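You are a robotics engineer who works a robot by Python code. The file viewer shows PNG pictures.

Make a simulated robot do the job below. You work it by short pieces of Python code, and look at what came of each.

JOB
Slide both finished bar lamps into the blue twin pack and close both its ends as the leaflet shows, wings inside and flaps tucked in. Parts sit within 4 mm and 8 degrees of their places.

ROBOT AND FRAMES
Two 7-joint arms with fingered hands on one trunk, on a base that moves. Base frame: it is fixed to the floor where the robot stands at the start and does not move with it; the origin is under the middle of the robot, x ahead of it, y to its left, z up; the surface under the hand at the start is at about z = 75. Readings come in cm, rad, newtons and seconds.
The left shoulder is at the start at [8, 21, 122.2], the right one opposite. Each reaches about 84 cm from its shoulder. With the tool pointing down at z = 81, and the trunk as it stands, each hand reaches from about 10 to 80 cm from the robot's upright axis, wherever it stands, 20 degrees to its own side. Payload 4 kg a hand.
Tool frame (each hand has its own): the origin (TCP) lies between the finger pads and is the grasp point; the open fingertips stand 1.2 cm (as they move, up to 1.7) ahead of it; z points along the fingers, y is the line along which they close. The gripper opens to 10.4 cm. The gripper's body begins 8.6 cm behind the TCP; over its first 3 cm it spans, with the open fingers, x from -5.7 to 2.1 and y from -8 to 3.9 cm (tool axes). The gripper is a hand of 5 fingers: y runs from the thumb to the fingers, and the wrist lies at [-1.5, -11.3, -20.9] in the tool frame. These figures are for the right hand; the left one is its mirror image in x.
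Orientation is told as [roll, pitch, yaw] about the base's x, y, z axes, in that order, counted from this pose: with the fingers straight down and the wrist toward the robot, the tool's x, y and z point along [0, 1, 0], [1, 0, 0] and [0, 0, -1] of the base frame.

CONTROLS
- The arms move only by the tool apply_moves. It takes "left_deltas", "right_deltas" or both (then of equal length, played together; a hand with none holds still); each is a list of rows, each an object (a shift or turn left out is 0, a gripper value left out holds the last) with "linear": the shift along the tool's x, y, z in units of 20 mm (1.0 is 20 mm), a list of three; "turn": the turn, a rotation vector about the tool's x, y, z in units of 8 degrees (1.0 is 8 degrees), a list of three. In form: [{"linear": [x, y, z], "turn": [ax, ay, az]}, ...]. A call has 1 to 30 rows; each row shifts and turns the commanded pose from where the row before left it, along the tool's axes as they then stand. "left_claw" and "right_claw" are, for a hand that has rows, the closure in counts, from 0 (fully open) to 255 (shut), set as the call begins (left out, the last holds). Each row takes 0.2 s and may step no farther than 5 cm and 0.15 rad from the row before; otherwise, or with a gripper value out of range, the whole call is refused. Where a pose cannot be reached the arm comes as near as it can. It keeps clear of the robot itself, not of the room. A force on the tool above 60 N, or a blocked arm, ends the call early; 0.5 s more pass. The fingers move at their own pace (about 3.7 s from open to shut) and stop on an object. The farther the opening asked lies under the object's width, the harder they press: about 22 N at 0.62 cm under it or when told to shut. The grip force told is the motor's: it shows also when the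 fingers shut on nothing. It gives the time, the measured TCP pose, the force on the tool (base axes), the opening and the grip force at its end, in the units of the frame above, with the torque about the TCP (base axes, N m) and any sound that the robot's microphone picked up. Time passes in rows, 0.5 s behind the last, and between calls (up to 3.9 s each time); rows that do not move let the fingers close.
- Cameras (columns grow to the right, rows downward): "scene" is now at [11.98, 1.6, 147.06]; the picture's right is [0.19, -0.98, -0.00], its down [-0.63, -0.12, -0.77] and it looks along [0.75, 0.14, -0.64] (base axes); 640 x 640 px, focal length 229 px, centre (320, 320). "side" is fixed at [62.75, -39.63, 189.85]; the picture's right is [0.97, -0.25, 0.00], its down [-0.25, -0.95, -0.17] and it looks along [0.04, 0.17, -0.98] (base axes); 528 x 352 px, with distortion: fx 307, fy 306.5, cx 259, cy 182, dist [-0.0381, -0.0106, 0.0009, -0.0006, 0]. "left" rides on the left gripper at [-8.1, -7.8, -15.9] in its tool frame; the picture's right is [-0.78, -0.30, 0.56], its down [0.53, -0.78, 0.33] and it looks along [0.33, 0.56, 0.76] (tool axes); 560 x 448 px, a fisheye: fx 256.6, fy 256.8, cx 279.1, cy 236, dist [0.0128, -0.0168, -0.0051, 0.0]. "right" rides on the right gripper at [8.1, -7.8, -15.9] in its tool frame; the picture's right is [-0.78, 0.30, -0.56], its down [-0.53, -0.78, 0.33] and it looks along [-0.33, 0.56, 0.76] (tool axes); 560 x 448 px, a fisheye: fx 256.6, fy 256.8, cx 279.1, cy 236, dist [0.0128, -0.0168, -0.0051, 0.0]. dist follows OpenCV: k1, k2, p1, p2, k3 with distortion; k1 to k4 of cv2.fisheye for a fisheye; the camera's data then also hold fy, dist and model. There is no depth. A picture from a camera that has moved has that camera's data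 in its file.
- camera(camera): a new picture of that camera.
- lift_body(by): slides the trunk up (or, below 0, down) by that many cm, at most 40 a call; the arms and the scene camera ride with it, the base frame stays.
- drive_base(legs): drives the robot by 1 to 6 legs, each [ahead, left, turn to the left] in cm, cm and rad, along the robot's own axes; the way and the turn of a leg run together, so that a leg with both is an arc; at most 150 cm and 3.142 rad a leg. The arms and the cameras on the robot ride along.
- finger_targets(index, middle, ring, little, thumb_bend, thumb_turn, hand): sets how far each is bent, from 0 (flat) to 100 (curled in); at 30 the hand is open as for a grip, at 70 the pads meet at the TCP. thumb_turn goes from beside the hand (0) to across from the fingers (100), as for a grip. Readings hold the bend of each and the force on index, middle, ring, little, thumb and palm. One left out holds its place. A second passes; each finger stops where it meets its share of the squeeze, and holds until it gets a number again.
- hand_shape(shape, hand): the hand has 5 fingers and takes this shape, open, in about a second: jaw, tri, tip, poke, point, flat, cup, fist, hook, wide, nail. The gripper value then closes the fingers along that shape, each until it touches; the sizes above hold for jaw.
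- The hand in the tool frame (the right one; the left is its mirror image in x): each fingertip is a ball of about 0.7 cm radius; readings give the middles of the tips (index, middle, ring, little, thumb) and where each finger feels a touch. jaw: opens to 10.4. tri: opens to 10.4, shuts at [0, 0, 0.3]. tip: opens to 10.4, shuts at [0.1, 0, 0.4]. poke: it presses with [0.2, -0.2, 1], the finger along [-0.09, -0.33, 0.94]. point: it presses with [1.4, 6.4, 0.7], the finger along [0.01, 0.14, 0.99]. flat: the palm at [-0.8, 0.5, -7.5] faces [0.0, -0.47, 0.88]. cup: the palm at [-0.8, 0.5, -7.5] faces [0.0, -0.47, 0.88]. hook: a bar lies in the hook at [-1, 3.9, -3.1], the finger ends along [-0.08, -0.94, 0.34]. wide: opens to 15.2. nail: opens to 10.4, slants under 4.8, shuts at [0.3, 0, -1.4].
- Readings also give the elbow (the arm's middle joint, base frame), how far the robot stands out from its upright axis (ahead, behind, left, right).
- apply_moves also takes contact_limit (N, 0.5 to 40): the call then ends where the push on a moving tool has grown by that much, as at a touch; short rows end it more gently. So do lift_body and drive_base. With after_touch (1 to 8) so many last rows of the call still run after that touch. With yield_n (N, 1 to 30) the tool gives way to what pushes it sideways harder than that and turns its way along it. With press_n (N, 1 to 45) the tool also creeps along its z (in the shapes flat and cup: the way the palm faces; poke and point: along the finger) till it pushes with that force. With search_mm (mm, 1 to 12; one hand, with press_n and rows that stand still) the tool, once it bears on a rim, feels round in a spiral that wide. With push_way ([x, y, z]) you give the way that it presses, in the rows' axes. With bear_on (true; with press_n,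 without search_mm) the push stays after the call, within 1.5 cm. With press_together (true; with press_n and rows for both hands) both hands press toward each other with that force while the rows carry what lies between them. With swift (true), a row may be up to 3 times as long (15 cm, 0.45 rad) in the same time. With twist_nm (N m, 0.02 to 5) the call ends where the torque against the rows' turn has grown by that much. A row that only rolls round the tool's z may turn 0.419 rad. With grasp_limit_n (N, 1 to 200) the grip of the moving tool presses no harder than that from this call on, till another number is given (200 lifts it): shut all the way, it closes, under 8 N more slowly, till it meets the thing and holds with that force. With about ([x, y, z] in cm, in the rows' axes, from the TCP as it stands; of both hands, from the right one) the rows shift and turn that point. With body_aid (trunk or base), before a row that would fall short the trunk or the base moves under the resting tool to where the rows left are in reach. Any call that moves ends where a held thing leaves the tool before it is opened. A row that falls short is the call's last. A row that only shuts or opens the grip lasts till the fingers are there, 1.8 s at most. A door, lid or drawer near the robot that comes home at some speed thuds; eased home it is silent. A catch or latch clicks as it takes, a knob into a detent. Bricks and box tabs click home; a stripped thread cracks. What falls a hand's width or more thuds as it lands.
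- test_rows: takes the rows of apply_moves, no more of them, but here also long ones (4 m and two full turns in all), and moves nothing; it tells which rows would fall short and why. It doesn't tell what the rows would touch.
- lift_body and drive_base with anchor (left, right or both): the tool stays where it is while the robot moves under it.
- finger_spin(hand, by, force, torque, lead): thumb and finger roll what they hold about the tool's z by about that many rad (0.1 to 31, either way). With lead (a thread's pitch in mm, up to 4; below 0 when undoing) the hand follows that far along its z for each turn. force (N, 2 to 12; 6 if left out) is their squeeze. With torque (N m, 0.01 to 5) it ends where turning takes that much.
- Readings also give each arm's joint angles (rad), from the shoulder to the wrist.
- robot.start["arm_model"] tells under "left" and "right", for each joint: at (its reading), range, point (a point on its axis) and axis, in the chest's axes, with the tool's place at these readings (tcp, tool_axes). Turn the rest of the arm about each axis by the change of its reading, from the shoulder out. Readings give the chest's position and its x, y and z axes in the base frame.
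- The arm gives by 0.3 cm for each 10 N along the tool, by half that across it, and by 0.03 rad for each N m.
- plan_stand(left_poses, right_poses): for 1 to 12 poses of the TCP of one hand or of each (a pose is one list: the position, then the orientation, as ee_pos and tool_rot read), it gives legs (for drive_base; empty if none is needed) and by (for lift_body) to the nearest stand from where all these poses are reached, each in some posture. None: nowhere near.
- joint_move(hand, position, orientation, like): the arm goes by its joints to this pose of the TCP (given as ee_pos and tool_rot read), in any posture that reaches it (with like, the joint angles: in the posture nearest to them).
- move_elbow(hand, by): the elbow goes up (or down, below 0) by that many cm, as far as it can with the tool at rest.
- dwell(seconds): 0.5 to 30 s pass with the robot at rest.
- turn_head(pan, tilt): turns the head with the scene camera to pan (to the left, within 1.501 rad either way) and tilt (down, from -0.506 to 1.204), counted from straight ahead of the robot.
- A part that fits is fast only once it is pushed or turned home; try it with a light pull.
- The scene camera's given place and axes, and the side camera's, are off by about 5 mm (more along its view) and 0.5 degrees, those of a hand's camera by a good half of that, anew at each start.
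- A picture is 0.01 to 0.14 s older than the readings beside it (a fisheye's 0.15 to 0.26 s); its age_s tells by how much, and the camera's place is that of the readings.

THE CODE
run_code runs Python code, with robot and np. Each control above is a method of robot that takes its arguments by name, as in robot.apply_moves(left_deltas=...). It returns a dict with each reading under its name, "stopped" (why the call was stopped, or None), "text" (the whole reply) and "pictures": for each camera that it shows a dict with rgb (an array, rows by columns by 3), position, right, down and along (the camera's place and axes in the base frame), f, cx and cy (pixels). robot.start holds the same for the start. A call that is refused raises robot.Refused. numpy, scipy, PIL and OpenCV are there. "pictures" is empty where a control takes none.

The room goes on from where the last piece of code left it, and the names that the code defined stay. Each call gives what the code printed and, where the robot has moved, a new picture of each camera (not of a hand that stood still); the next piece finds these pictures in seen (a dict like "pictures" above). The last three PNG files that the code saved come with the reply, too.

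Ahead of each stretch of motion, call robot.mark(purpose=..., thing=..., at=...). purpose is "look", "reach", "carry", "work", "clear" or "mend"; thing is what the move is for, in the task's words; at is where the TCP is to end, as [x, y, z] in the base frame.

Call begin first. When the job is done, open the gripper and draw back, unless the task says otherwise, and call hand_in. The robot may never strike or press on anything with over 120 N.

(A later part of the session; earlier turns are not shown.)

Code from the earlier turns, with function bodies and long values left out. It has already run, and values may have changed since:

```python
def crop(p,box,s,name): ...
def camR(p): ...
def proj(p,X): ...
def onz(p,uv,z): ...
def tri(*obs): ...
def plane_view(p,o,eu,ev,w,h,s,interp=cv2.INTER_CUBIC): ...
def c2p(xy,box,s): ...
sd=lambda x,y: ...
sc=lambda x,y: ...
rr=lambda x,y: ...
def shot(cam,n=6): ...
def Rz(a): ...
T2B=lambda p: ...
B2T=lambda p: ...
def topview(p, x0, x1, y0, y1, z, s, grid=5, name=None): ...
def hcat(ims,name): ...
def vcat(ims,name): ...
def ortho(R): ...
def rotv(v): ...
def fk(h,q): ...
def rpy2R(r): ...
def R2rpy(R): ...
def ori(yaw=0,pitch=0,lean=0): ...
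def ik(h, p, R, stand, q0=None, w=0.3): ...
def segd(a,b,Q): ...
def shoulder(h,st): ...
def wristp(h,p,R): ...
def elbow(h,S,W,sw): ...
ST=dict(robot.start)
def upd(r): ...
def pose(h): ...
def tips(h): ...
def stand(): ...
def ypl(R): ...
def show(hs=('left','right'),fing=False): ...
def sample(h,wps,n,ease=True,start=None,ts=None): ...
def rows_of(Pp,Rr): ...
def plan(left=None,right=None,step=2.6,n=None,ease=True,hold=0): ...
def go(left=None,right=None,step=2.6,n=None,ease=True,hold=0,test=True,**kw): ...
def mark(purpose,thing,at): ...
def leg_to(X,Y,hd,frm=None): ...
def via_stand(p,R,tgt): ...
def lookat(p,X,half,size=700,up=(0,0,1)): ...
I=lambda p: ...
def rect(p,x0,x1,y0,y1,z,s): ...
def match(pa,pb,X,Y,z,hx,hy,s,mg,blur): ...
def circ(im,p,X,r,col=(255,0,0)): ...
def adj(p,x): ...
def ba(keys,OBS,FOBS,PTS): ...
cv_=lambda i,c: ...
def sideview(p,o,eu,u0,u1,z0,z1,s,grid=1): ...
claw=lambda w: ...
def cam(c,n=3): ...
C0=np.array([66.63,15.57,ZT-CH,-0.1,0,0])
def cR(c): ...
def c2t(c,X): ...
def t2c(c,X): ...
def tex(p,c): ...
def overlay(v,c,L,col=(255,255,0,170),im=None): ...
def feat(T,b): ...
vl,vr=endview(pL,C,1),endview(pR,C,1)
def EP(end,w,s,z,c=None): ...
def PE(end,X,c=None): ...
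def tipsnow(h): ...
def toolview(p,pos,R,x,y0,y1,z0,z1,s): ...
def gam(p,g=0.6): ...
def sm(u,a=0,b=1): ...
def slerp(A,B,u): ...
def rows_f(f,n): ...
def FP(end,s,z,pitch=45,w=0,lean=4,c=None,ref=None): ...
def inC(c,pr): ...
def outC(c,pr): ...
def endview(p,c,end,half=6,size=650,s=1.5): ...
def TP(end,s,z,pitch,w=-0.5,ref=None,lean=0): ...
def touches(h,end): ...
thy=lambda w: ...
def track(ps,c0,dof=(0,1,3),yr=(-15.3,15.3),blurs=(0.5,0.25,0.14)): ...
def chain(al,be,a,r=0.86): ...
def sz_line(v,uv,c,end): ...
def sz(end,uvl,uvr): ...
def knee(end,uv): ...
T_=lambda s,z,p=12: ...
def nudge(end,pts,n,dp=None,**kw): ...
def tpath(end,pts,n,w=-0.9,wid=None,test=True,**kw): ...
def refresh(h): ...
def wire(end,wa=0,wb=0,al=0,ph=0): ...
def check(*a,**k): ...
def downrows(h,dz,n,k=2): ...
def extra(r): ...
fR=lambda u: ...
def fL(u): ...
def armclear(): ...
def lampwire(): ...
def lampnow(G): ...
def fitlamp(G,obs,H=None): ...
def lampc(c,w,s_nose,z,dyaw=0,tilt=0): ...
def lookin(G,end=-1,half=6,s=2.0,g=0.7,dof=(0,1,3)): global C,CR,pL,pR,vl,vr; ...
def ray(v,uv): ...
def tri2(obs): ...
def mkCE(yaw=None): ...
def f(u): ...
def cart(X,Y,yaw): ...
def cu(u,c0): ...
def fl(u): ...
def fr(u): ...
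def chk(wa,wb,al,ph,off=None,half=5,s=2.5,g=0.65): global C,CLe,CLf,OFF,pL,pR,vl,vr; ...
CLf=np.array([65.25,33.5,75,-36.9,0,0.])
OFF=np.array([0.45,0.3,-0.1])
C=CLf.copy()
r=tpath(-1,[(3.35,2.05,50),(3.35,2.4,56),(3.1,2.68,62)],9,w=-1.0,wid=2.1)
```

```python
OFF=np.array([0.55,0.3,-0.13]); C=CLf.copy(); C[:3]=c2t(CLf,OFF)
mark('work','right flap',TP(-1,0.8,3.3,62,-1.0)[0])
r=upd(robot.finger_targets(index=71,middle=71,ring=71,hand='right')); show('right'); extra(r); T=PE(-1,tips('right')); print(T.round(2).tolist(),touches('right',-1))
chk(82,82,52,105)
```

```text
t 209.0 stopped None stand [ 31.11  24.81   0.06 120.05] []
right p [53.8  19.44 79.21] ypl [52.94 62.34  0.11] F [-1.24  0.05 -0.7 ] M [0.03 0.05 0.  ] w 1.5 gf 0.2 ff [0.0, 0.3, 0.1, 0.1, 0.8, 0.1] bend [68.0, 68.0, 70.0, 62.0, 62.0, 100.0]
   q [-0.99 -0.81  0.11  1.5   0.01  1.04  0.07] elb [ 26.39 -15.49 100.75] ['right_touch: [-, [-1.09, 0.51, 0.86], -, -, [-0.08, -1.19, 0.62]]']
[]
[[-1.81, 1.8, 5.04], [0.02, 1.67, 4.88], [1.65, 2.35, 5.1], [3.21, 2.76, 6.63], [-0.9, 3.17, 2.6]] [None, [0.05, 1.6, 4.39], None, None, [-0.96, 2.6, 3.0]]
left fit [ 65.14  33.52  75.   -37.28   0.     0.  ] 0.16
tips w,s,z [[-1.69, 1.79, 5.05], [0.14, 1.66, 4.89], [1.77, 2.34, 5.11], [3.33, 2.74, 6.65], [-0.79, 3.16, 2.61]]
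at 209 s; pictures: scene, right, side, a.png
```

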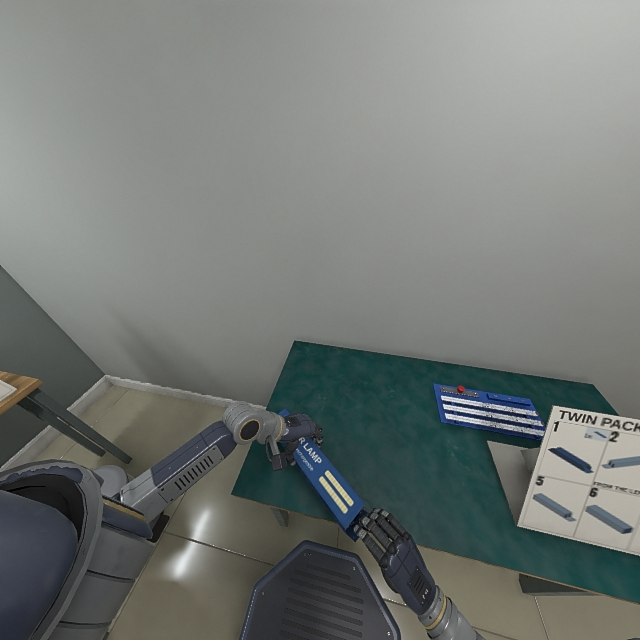

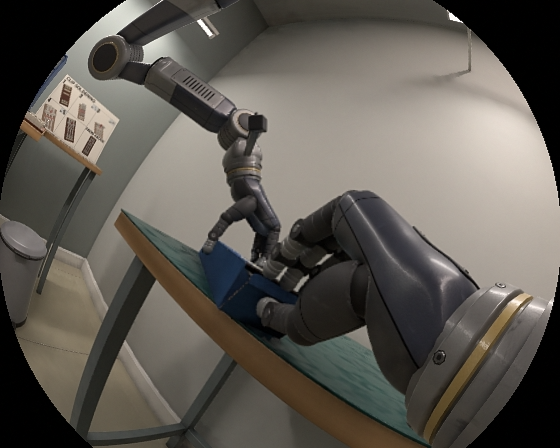

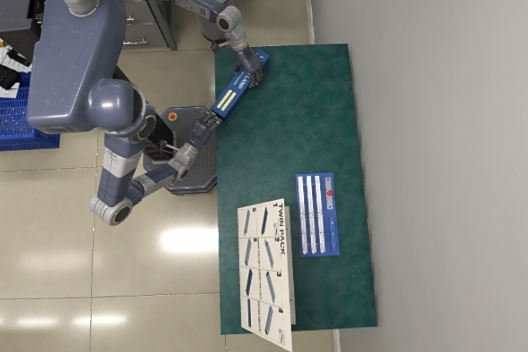

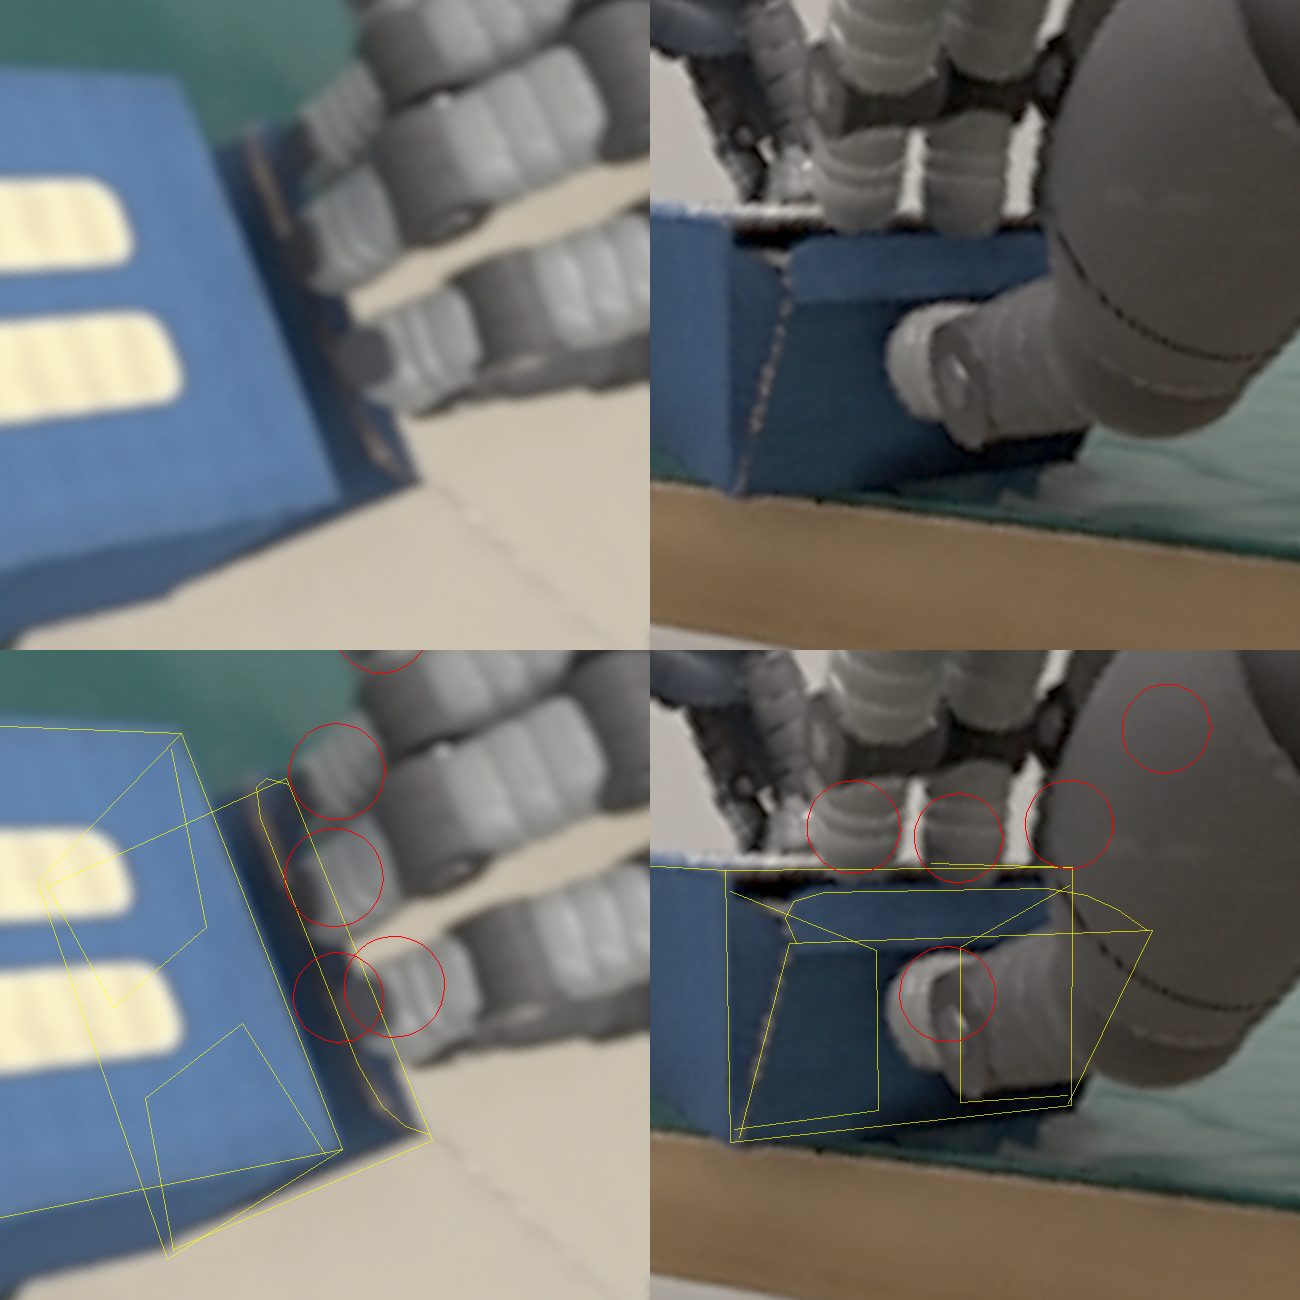

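```python
r=nudge(-1,[(-0.35,-0.2),(-0.95,-0.36)],6,dp=[0,2]); extra(r); print(PE(-1,tips('right')).round(2).tolist())
chk(84,84,61,112,half=4,s=1.2)
```

```text
t 210.9 stopped None stand [ 31.11  24.81   0.06 120.05] []
right p [54.26 20.26 79.  ] ypl [52.48 64.   -0.4 ] F [-0.86 -0.79  0.7 ] M [-0.    0.01 -0.01] w 0.95 gf 0.9 ff [0.7, 0.0, 0.0, 0.1, 1.2, 0.0] bend [71.0, 70.0, 71.0, 62.0, 62.0, 100.0]
   q [-1.   -0.76  0.12  1.45  0.01  1.08  0.08] elb [ 26.78 -14.54  99.55] ['right_touch: [[0.51, -0.16, 0.45], -, -, -, [-0.14, -1.31, 0.69]]']
[[-1.69, 1.33, 3.79], None, None, None, [-1.04, 1.61, 2.65]] [-0.13, -1.81, 0.3]
[]
[[-1.63, 1.17, 4.46], [-0.07, 0.89, 4.73], [1.5, 1.53, 4.64], [3.08, 1.88, 6.4], [-1.05, 2.18, 2.37]]
left fit [ 65.15  33.52  75.   -37.28   0.     0.  ] 0.16
tips w,s,z [[-1.34, 1.09, 4.35], [0.22, 0.82, 4.63], [1.79, 1.45, 4.53], [3.37, 1.82, 6.3], [-0.76, 2.1, 2.26]]
at 211 s; pictures: scene, right, side, a.png
```

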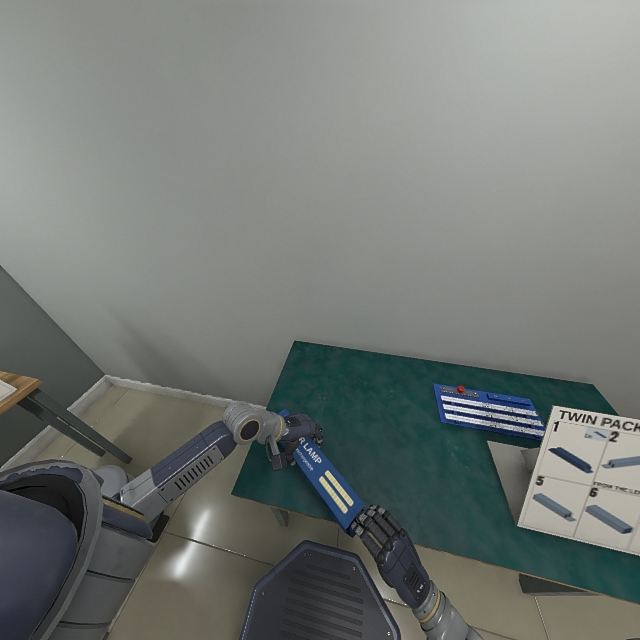

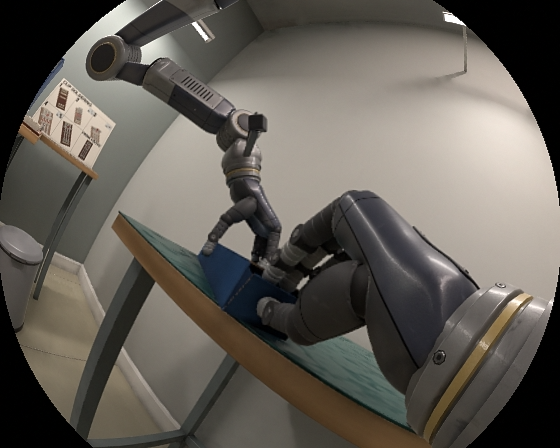

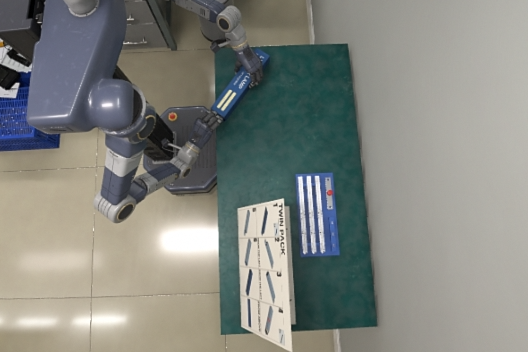

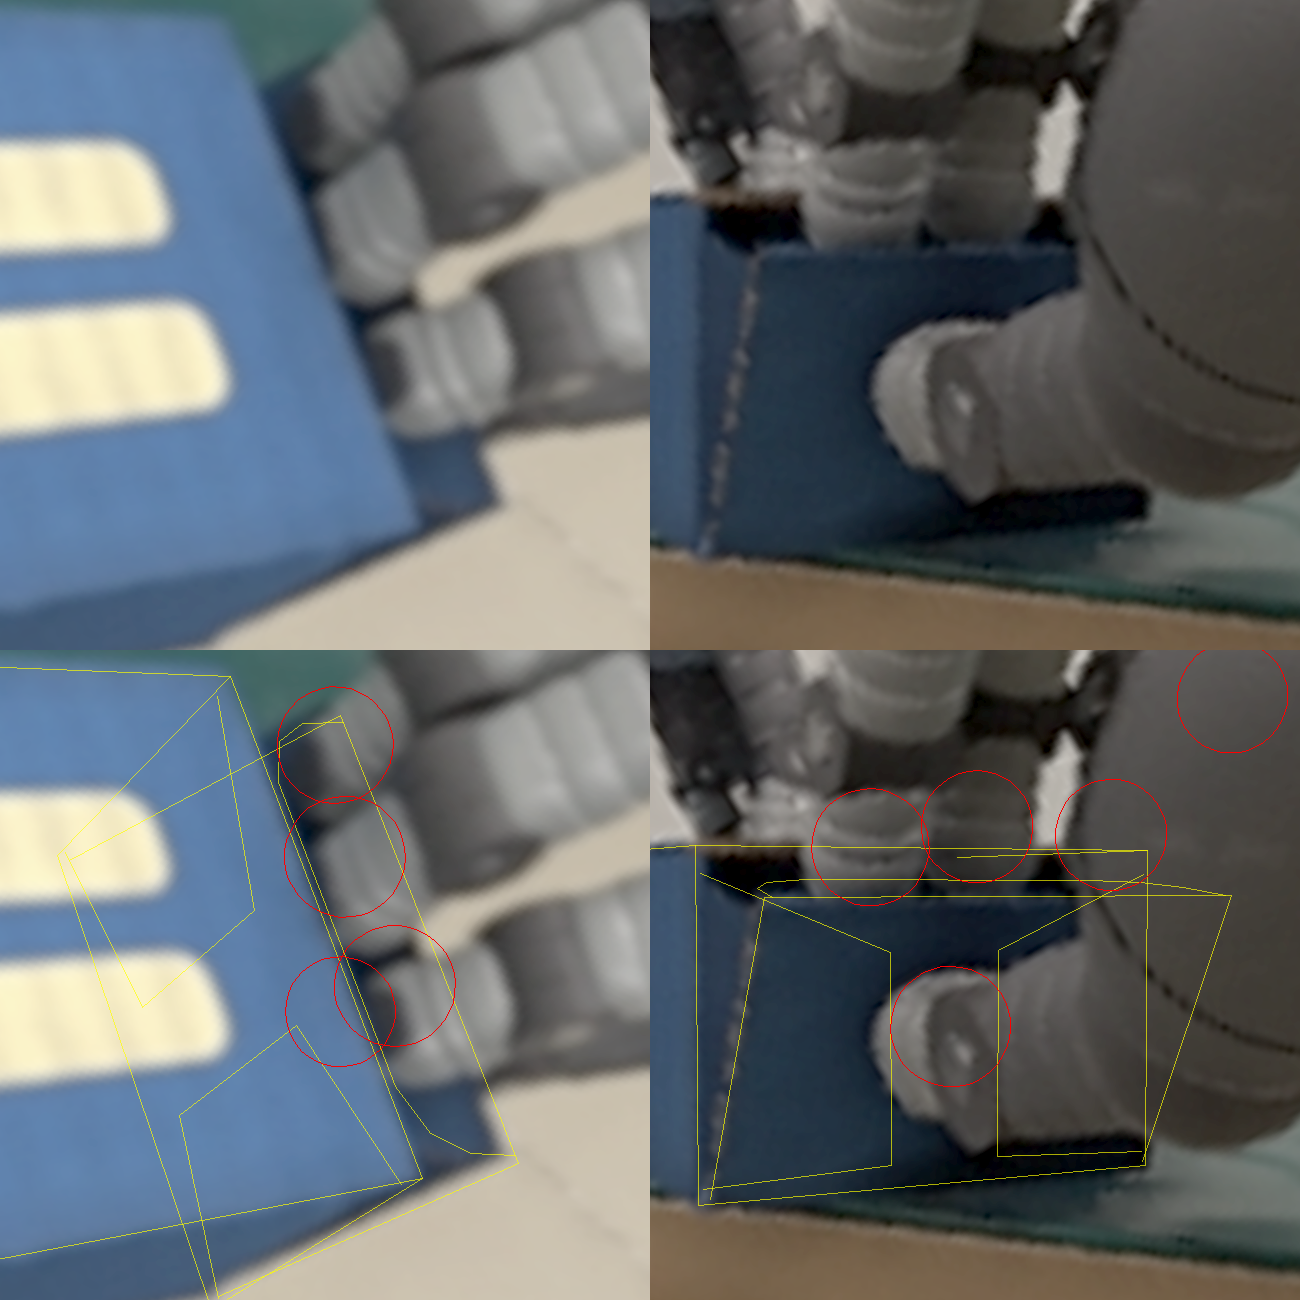

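```python
r=nudge(-1,[(-0.3,0.15),(-0.62,0.36)],6,dp=[4,8]); extra(r); print(PE(-1,tips('right')).round(2).tolist())
chk(86,86,74,108,half=4,s=1.2)
```

```text
t 212.5 stopped None stand [ 31.11  24.81   0.06 120.05] []
right p [54.44 20.46 79.28] ypl [51.74 72.14 -1.2 ] F [-0.41 -1.93 -0.2 ] M [-0.06  0.04 -0.02] w 1.04 gf 3.0 ff [1.7, 1.0, 0.0, 0.1, 2.5, 0.0] bend [71.0, 70.0, 71.0, 62.0, 62.0, 100.0]
   q [-0.99 -0.68  0.12  1.31  0.01  1.27  0.08] elb [ 27.9  -13.05  97.78] ['right_touch: [[0.57, -0.09, 0.38], [-0.74, 0.47, 1.02], -, -, [-0.07, -1.61, 0.84]]']
[[-1.74, 1.07, 4.21], [-0.43, 0.28, 4.54], None, None, [-1.11, 1.09, 2.62]] [-0.1, -1.99, 0.41]
[]
[[-1.73, 0.94, 4.84], [-0.06, 0.93, 4.93], [1.52, 1.34, 4.92], [3.1, 1.94, 6.61], [-1.08, 1.62, 2.39]]
left fit [ 65.15  33.53  75.   -37.31   0.     0.  ] 0.16
tips w,s,z [[-1.55, 0.97, 4.85], [0.12, 0.98, 4.93], [1.7, 1.38, 4.93], [3.28, 1.99, 6.62], [-0.89, 1.66, 2.4]]
at 213 s; pictures: scene, right, side, a.png
```

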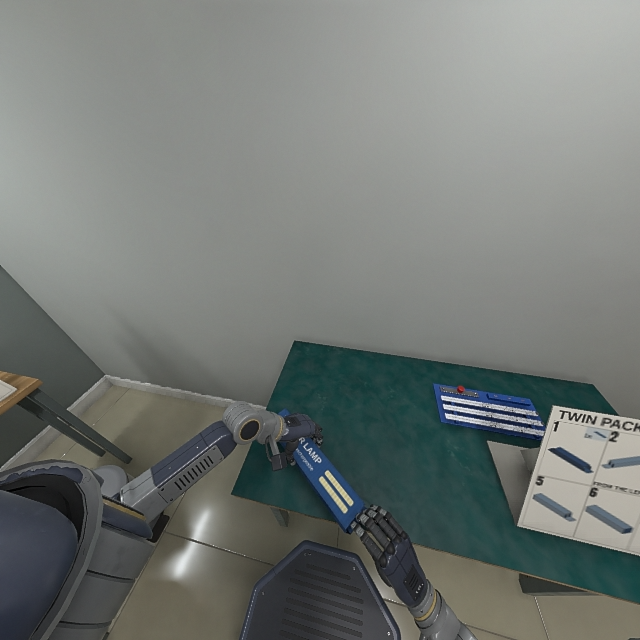

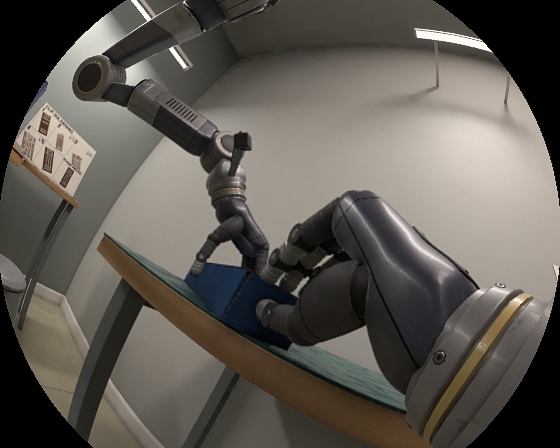

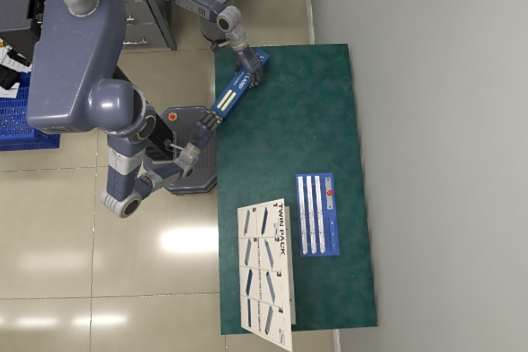

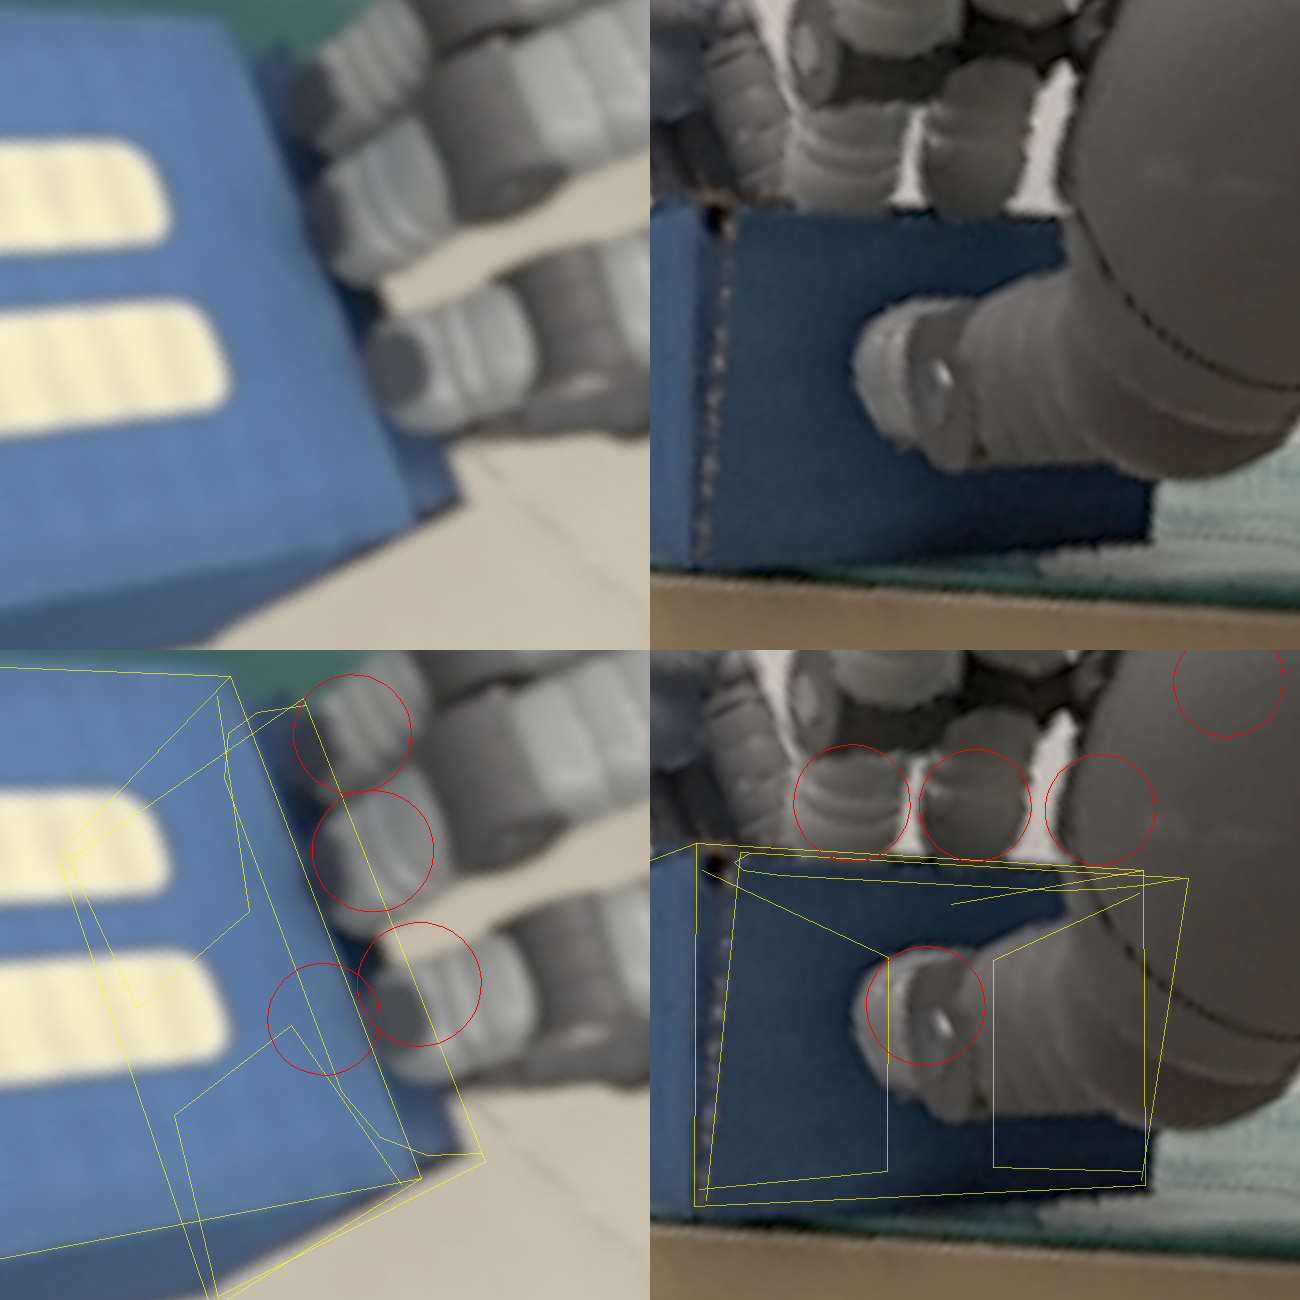

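```python
r=nudge(-1,[(-0.1,0.5),(-0.4,0.95),(-0.8,1.0)],9,dp=[-3,-8,-10],right_claw=claw(2.3)); extra(r); print(PE(-1,tips('right')).round(2).tolist()); show('left')
chk(90,90,88,92,half=4,s=1.2)
```

```text
t 214.9 stopped None stand [ 31.1   24.81   0.06 120.05] []
right p [55.18 21.36 80.27] ypl [52.71 61.76 -0.29] F [-2.45 -2.46 -1.9 ] M [-0.03  0.06  0.01] w 2.64 gf 0.0 ff [0.1, 0.1, 0.0, 0.0, 3.8, 0.0] bend [61.0, 62.0, 61.0, 61.0, 58.0, 100.0]
   q [-0.99 -0.78  0.12  1.55  0.    0.95  0.08] elb [ 26.79 -15.21  99.91] ['right_touch: [-, -, -, -, [-0.13, -2.19, 0.93]]']
[None, None, None, None, [-0.97, 0.47, 3.03]] [0.02, -2.45, 0.27]
[]
[[-1.68, -1.06, 6.85], [0.04, -1.0, 6.84], [1.64, -0.68, 7.07], [3.23, 0.3, 7.86], [-1.12, 1.18, 3.11]]
t 214.9 stopped None stand [ 31.1   24.81   0.06 120.05] []
left p [67.28 34.94 77.74] ypl [-43.14   0.46  11.69] F [1.74 2.92 2.9 ] M [-0.    0.01  0.  ] w 5.82 gf 13.0 ff [6.1, 3.3, 1.6, 0.0, 11.2, 0.0] bend [51.0, 52.0, 54.0, 45.0, 44.0, 99.0]
   q [-1.62 -0.64  1.13  1.87  0.9  -0.96 -0.21] elb [38.44 64.36 96.33] ['left_touch: [[-0.75, 2.65, 0.39], [1.06, 2.45, 0.39], [2.67, 2.31, -0.03], -, [0.04, -3.91, 0.33]]']
left fit [ 65.26  33.54  75.   -37.14   0.     0.  ] 0.17
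tips w,s,z [[-1.71, -0.81, 6.86], [0.01, -0.75, 6.85], [1.61, -0.41, 7.08], [3.19, 0.58, 7.87], [-1.16, 1.43, 3.13]]
at 215 s; pictures: scene, right, side, a.png
```

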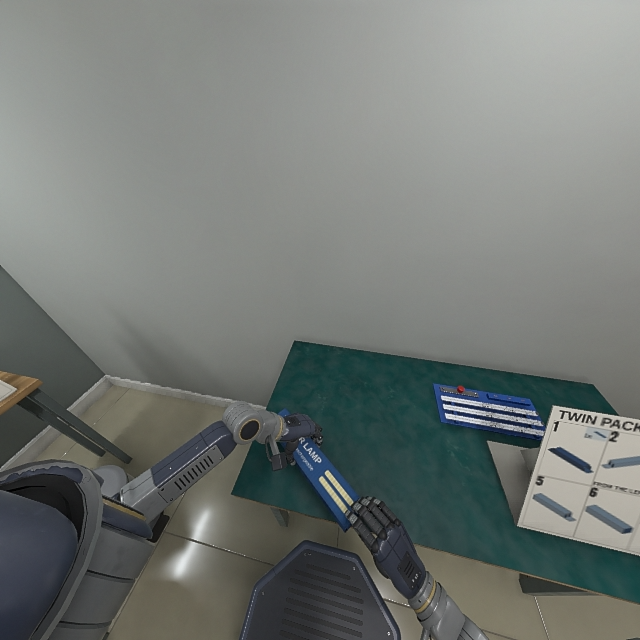

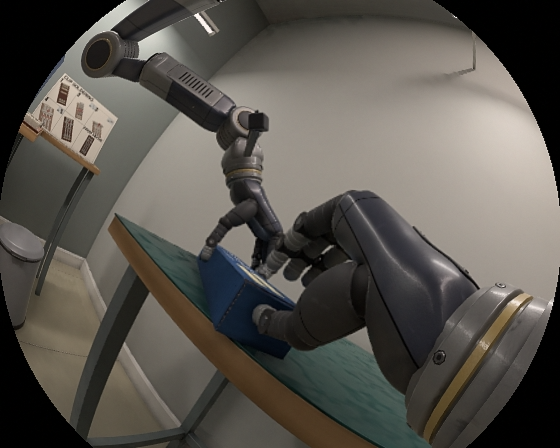

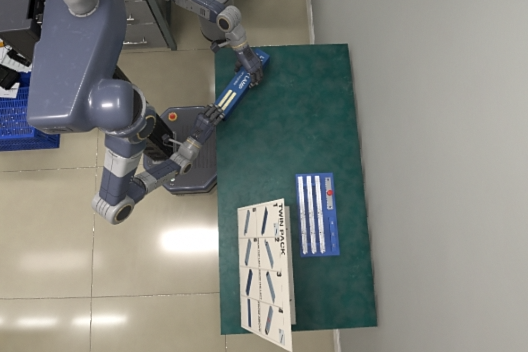

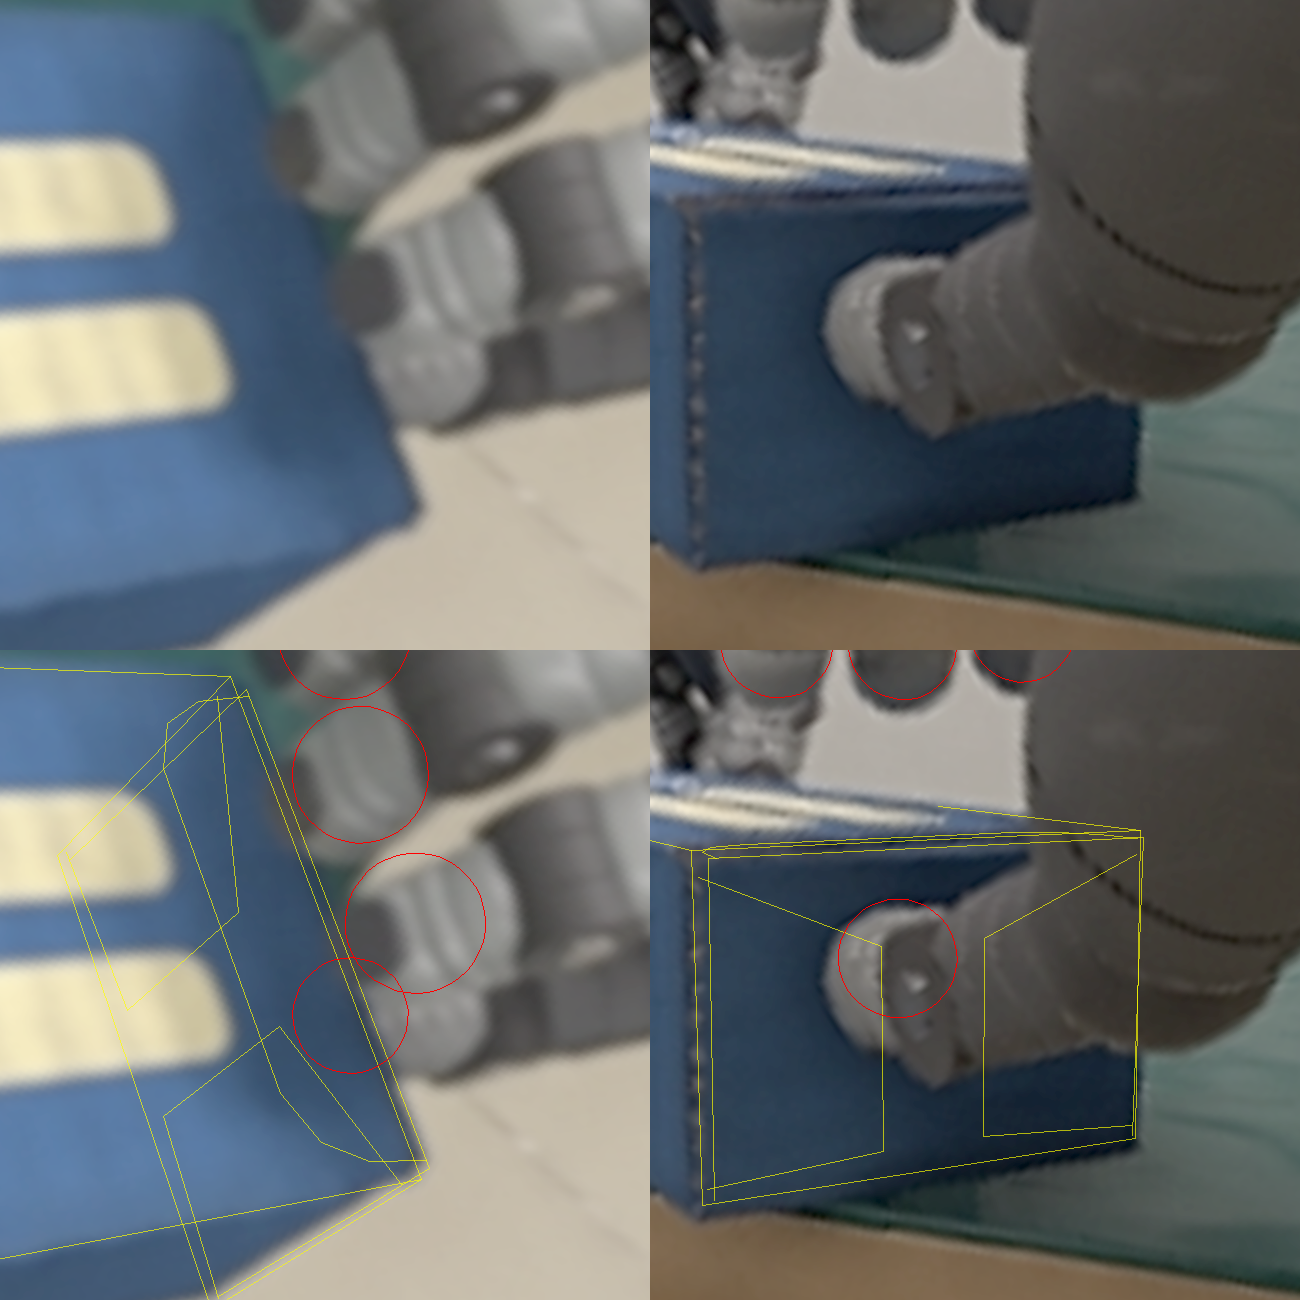

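```python
vl0,vr0=vl,vr
r=nudge(-1,[(-0.45,0.0)],4); extra(r); print(PE(-1,tips('right')).round(2).tolist()); show('left')
chk(90,90,90,90,half=4,s=1.2)
vcat([hcat([I(vl0),I(vr0)],'a.png'),hcat([I(vl),I(vr)],'a.png')],'a.png')
```

```text
t 216.2 stopped None stand [ 31.1   24.81   0.06 120.05] []
right p [55.25 21.46 80.15] ypl [52.37 61.76 -0.4 ] F [-6.12 -6.39  0.  ] M [-0.14  0.14 -0.01] w 2.56 gf 0.0 ff [0.0, 0.0, 0.1, 0.0, 7.9, 0.0] bend [61.0, 62.0, 61.0, 61.0, 59.0, 100.0]
   q [-0.99 -0.78  0.12  1.55  0.    0.95  0.09] elb [ 26.93 -15.07  99.91] ['right_touch: [-, -, -, -, [-0.24, -2.36, 1.06]]']
[None, None, None, None, [-1.01, 0.38, 2.7]] [0.01, -2.3, 0.33]
[]
[[-1.81, -1.11, 6.73], [-0.09, -1.05, 6.72], [1.51, -0.71, 6.94], [3.09, 0.28, 7.73], [-1.26, 1.0, 3.1]]
t 216.2 stopped None stand [ 31.1   24.81   0.06 120.05] []
left p [67.42 35.11 77.92] ypl [-43.03   0.4   11.75] F [3.21 3.23 2.8 ] M [-0.02 -0.    0.  ] w 5.83 gf 13.0 ff [6.3, 3.9, 1.6, 0.0, 11.2, 0.1] bend [51.0, 52.0, 54.0, 45.0, 44.0, 99.0]
   q [-1.62 -0.64  1.13  1.87  0.9  -0.96 -0.21] elb [38.44 64.36 96.33] ['left_touch: [[-0.58, 2.72, 0.4], [1.12, 2.5, 0.43], [2.7, 2.3, -0.04], -, [0.19, -3.98, 0.36]]']
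left fit [ 65.27  33.62  75.   -37.17   0.     0.  ] 0.17
tips w,s,z [[-1.58, -1.12, 6.61], [0.14, -1.06, 6.6], [1.74, -0.73, 6.83], [3.33, 0.27, 7.62], [-1.02, 0.99, 2.98]]
at 216 s; pictures: scene, side, a.png
```

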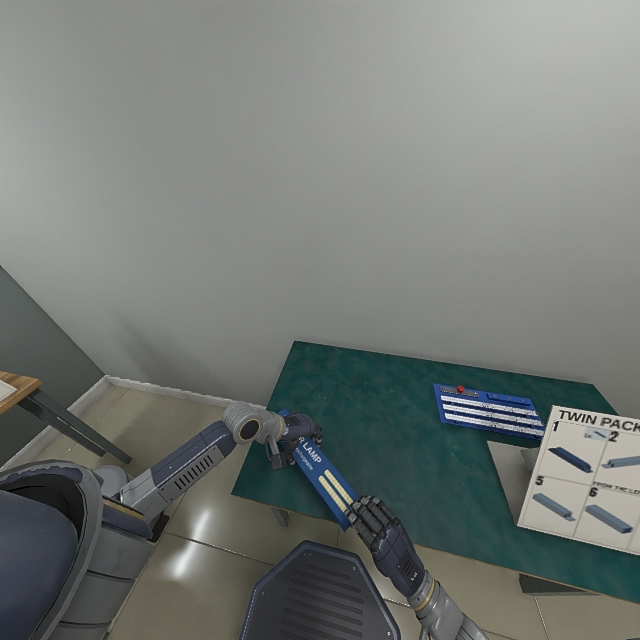

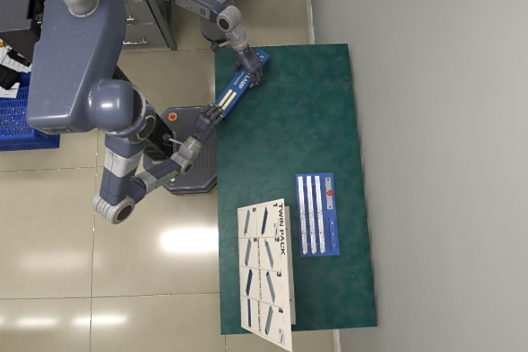

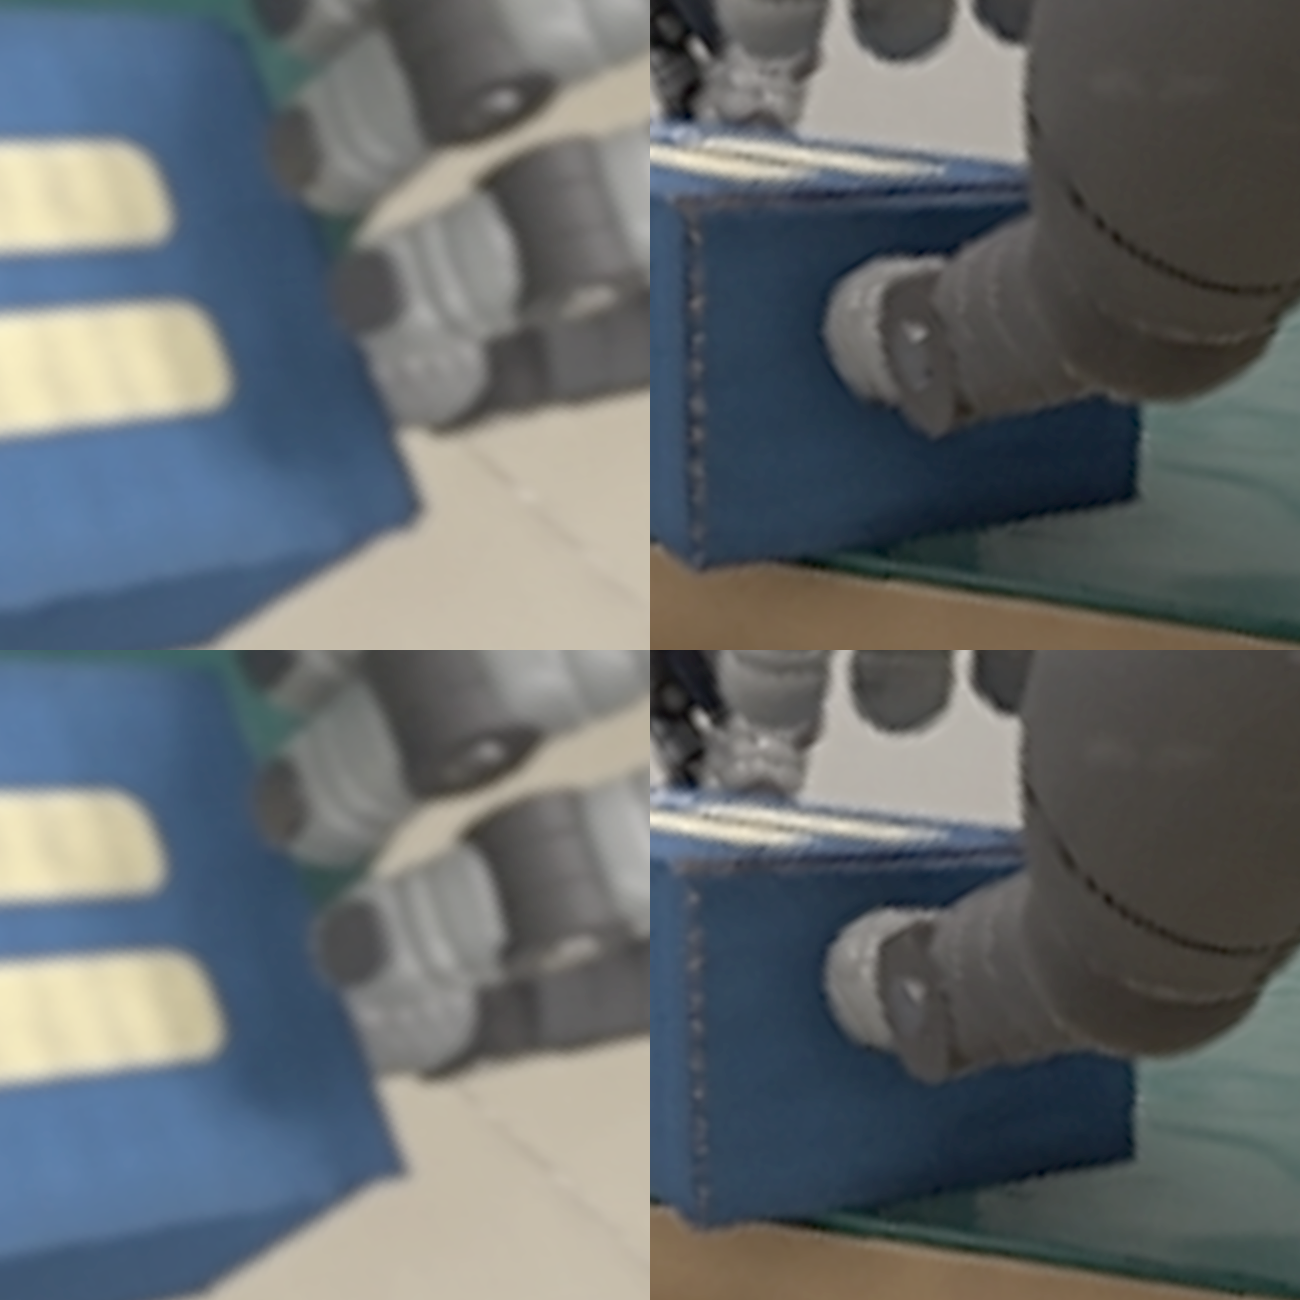

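```python
vl0,vr0=vl,vr
p,R=pose('right'); pt=p+cR(C)@[0,-5,2.0]; Rt=ori(C[3]+85,48,0)
mark('clear','right flap',pt)
r=go(None,[(p+cR(C)@[0,-1.2,0.1],R),(pt,Rt)],n=5,right_claw=claw(5)); show(); extra(r)
chk(90,90,90,90,half=4,s=1.2)
vcat([hcat([I(vl0),I(vr0)],'a.png'),hcat([I(vl),I(vr)],'a.png')],'a.png')
pS=cam('scene'); pD=cam('side')
vs=[gam(lookat(p_,EP(1,0,0,2.2,CLf),9,600,up=u_),.7) for p_,u_ in((pS,(0,0,1)),(pD,(1,0,0)))]
hcat([overlay(v,CLf,wire(1,None,None,None)) for v in vs],'b.png')
print(C0)
```

```text
t 217.7 stopped None stand [ 31.11  24.81   0.06 120.05] []
left p [67.38 35.07 77.91] ypl [-43.26   0.4   11.8 ] F [2.33 2.02 2.5 ] M [ 0.01 -0.01 -0.1 ] w 5.84 gf 12.8 ff [6.1, 4.1, 1.4, 0.0, 11.1, 0.1] bend [51.0, 53.0, 54.0, 45.0, 44.0, 99.0]
   q [-1.63 -0.64  1.13  1.87  0.91 -0.96 -0.21] elb [38.44 64.36 96.33] ['left_touch: [[-0.6, 2.64, 0.52], [0.99, 2.51, 0.44], [2.74, 2.27, -0.06], -, [0.0, -3.88, 0.32]]']
right p [52.6  17.89 82.03] ypl [47.9 48.3 -0. ] F [ 0.84 -0.13  0.  ] M [ 0.01 -0.01  0.  ] w 5.03 gf 0.1 ff [0.1, 0.1, 0.0, 0.1, 0.0, 0.1] bend [51.0, 51.0, 51.0, 50.0, 50.0, 100.0]
   q [-0.88 -1.05  0.06  1.86  0.02  0.68  0.04] elb [ 22.13 -17.09 106.54] []
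[]
left fit [ 65.32  33.48  75.   -37.1    0.     0.  ] 0.16
tips w,s,z [[-1.61, 2.18, 9.48], [0.08, 2.34, 9.54], [1.62, 2.86, 9.74], [3.22, 3.72, 10.79], [-1.32, 6.73, 4.71]]
[66.63 15.57 74.99 -0.1   0.    0.  ]
at 218 s; pictures: scene, right, side, a.png, b.png
```

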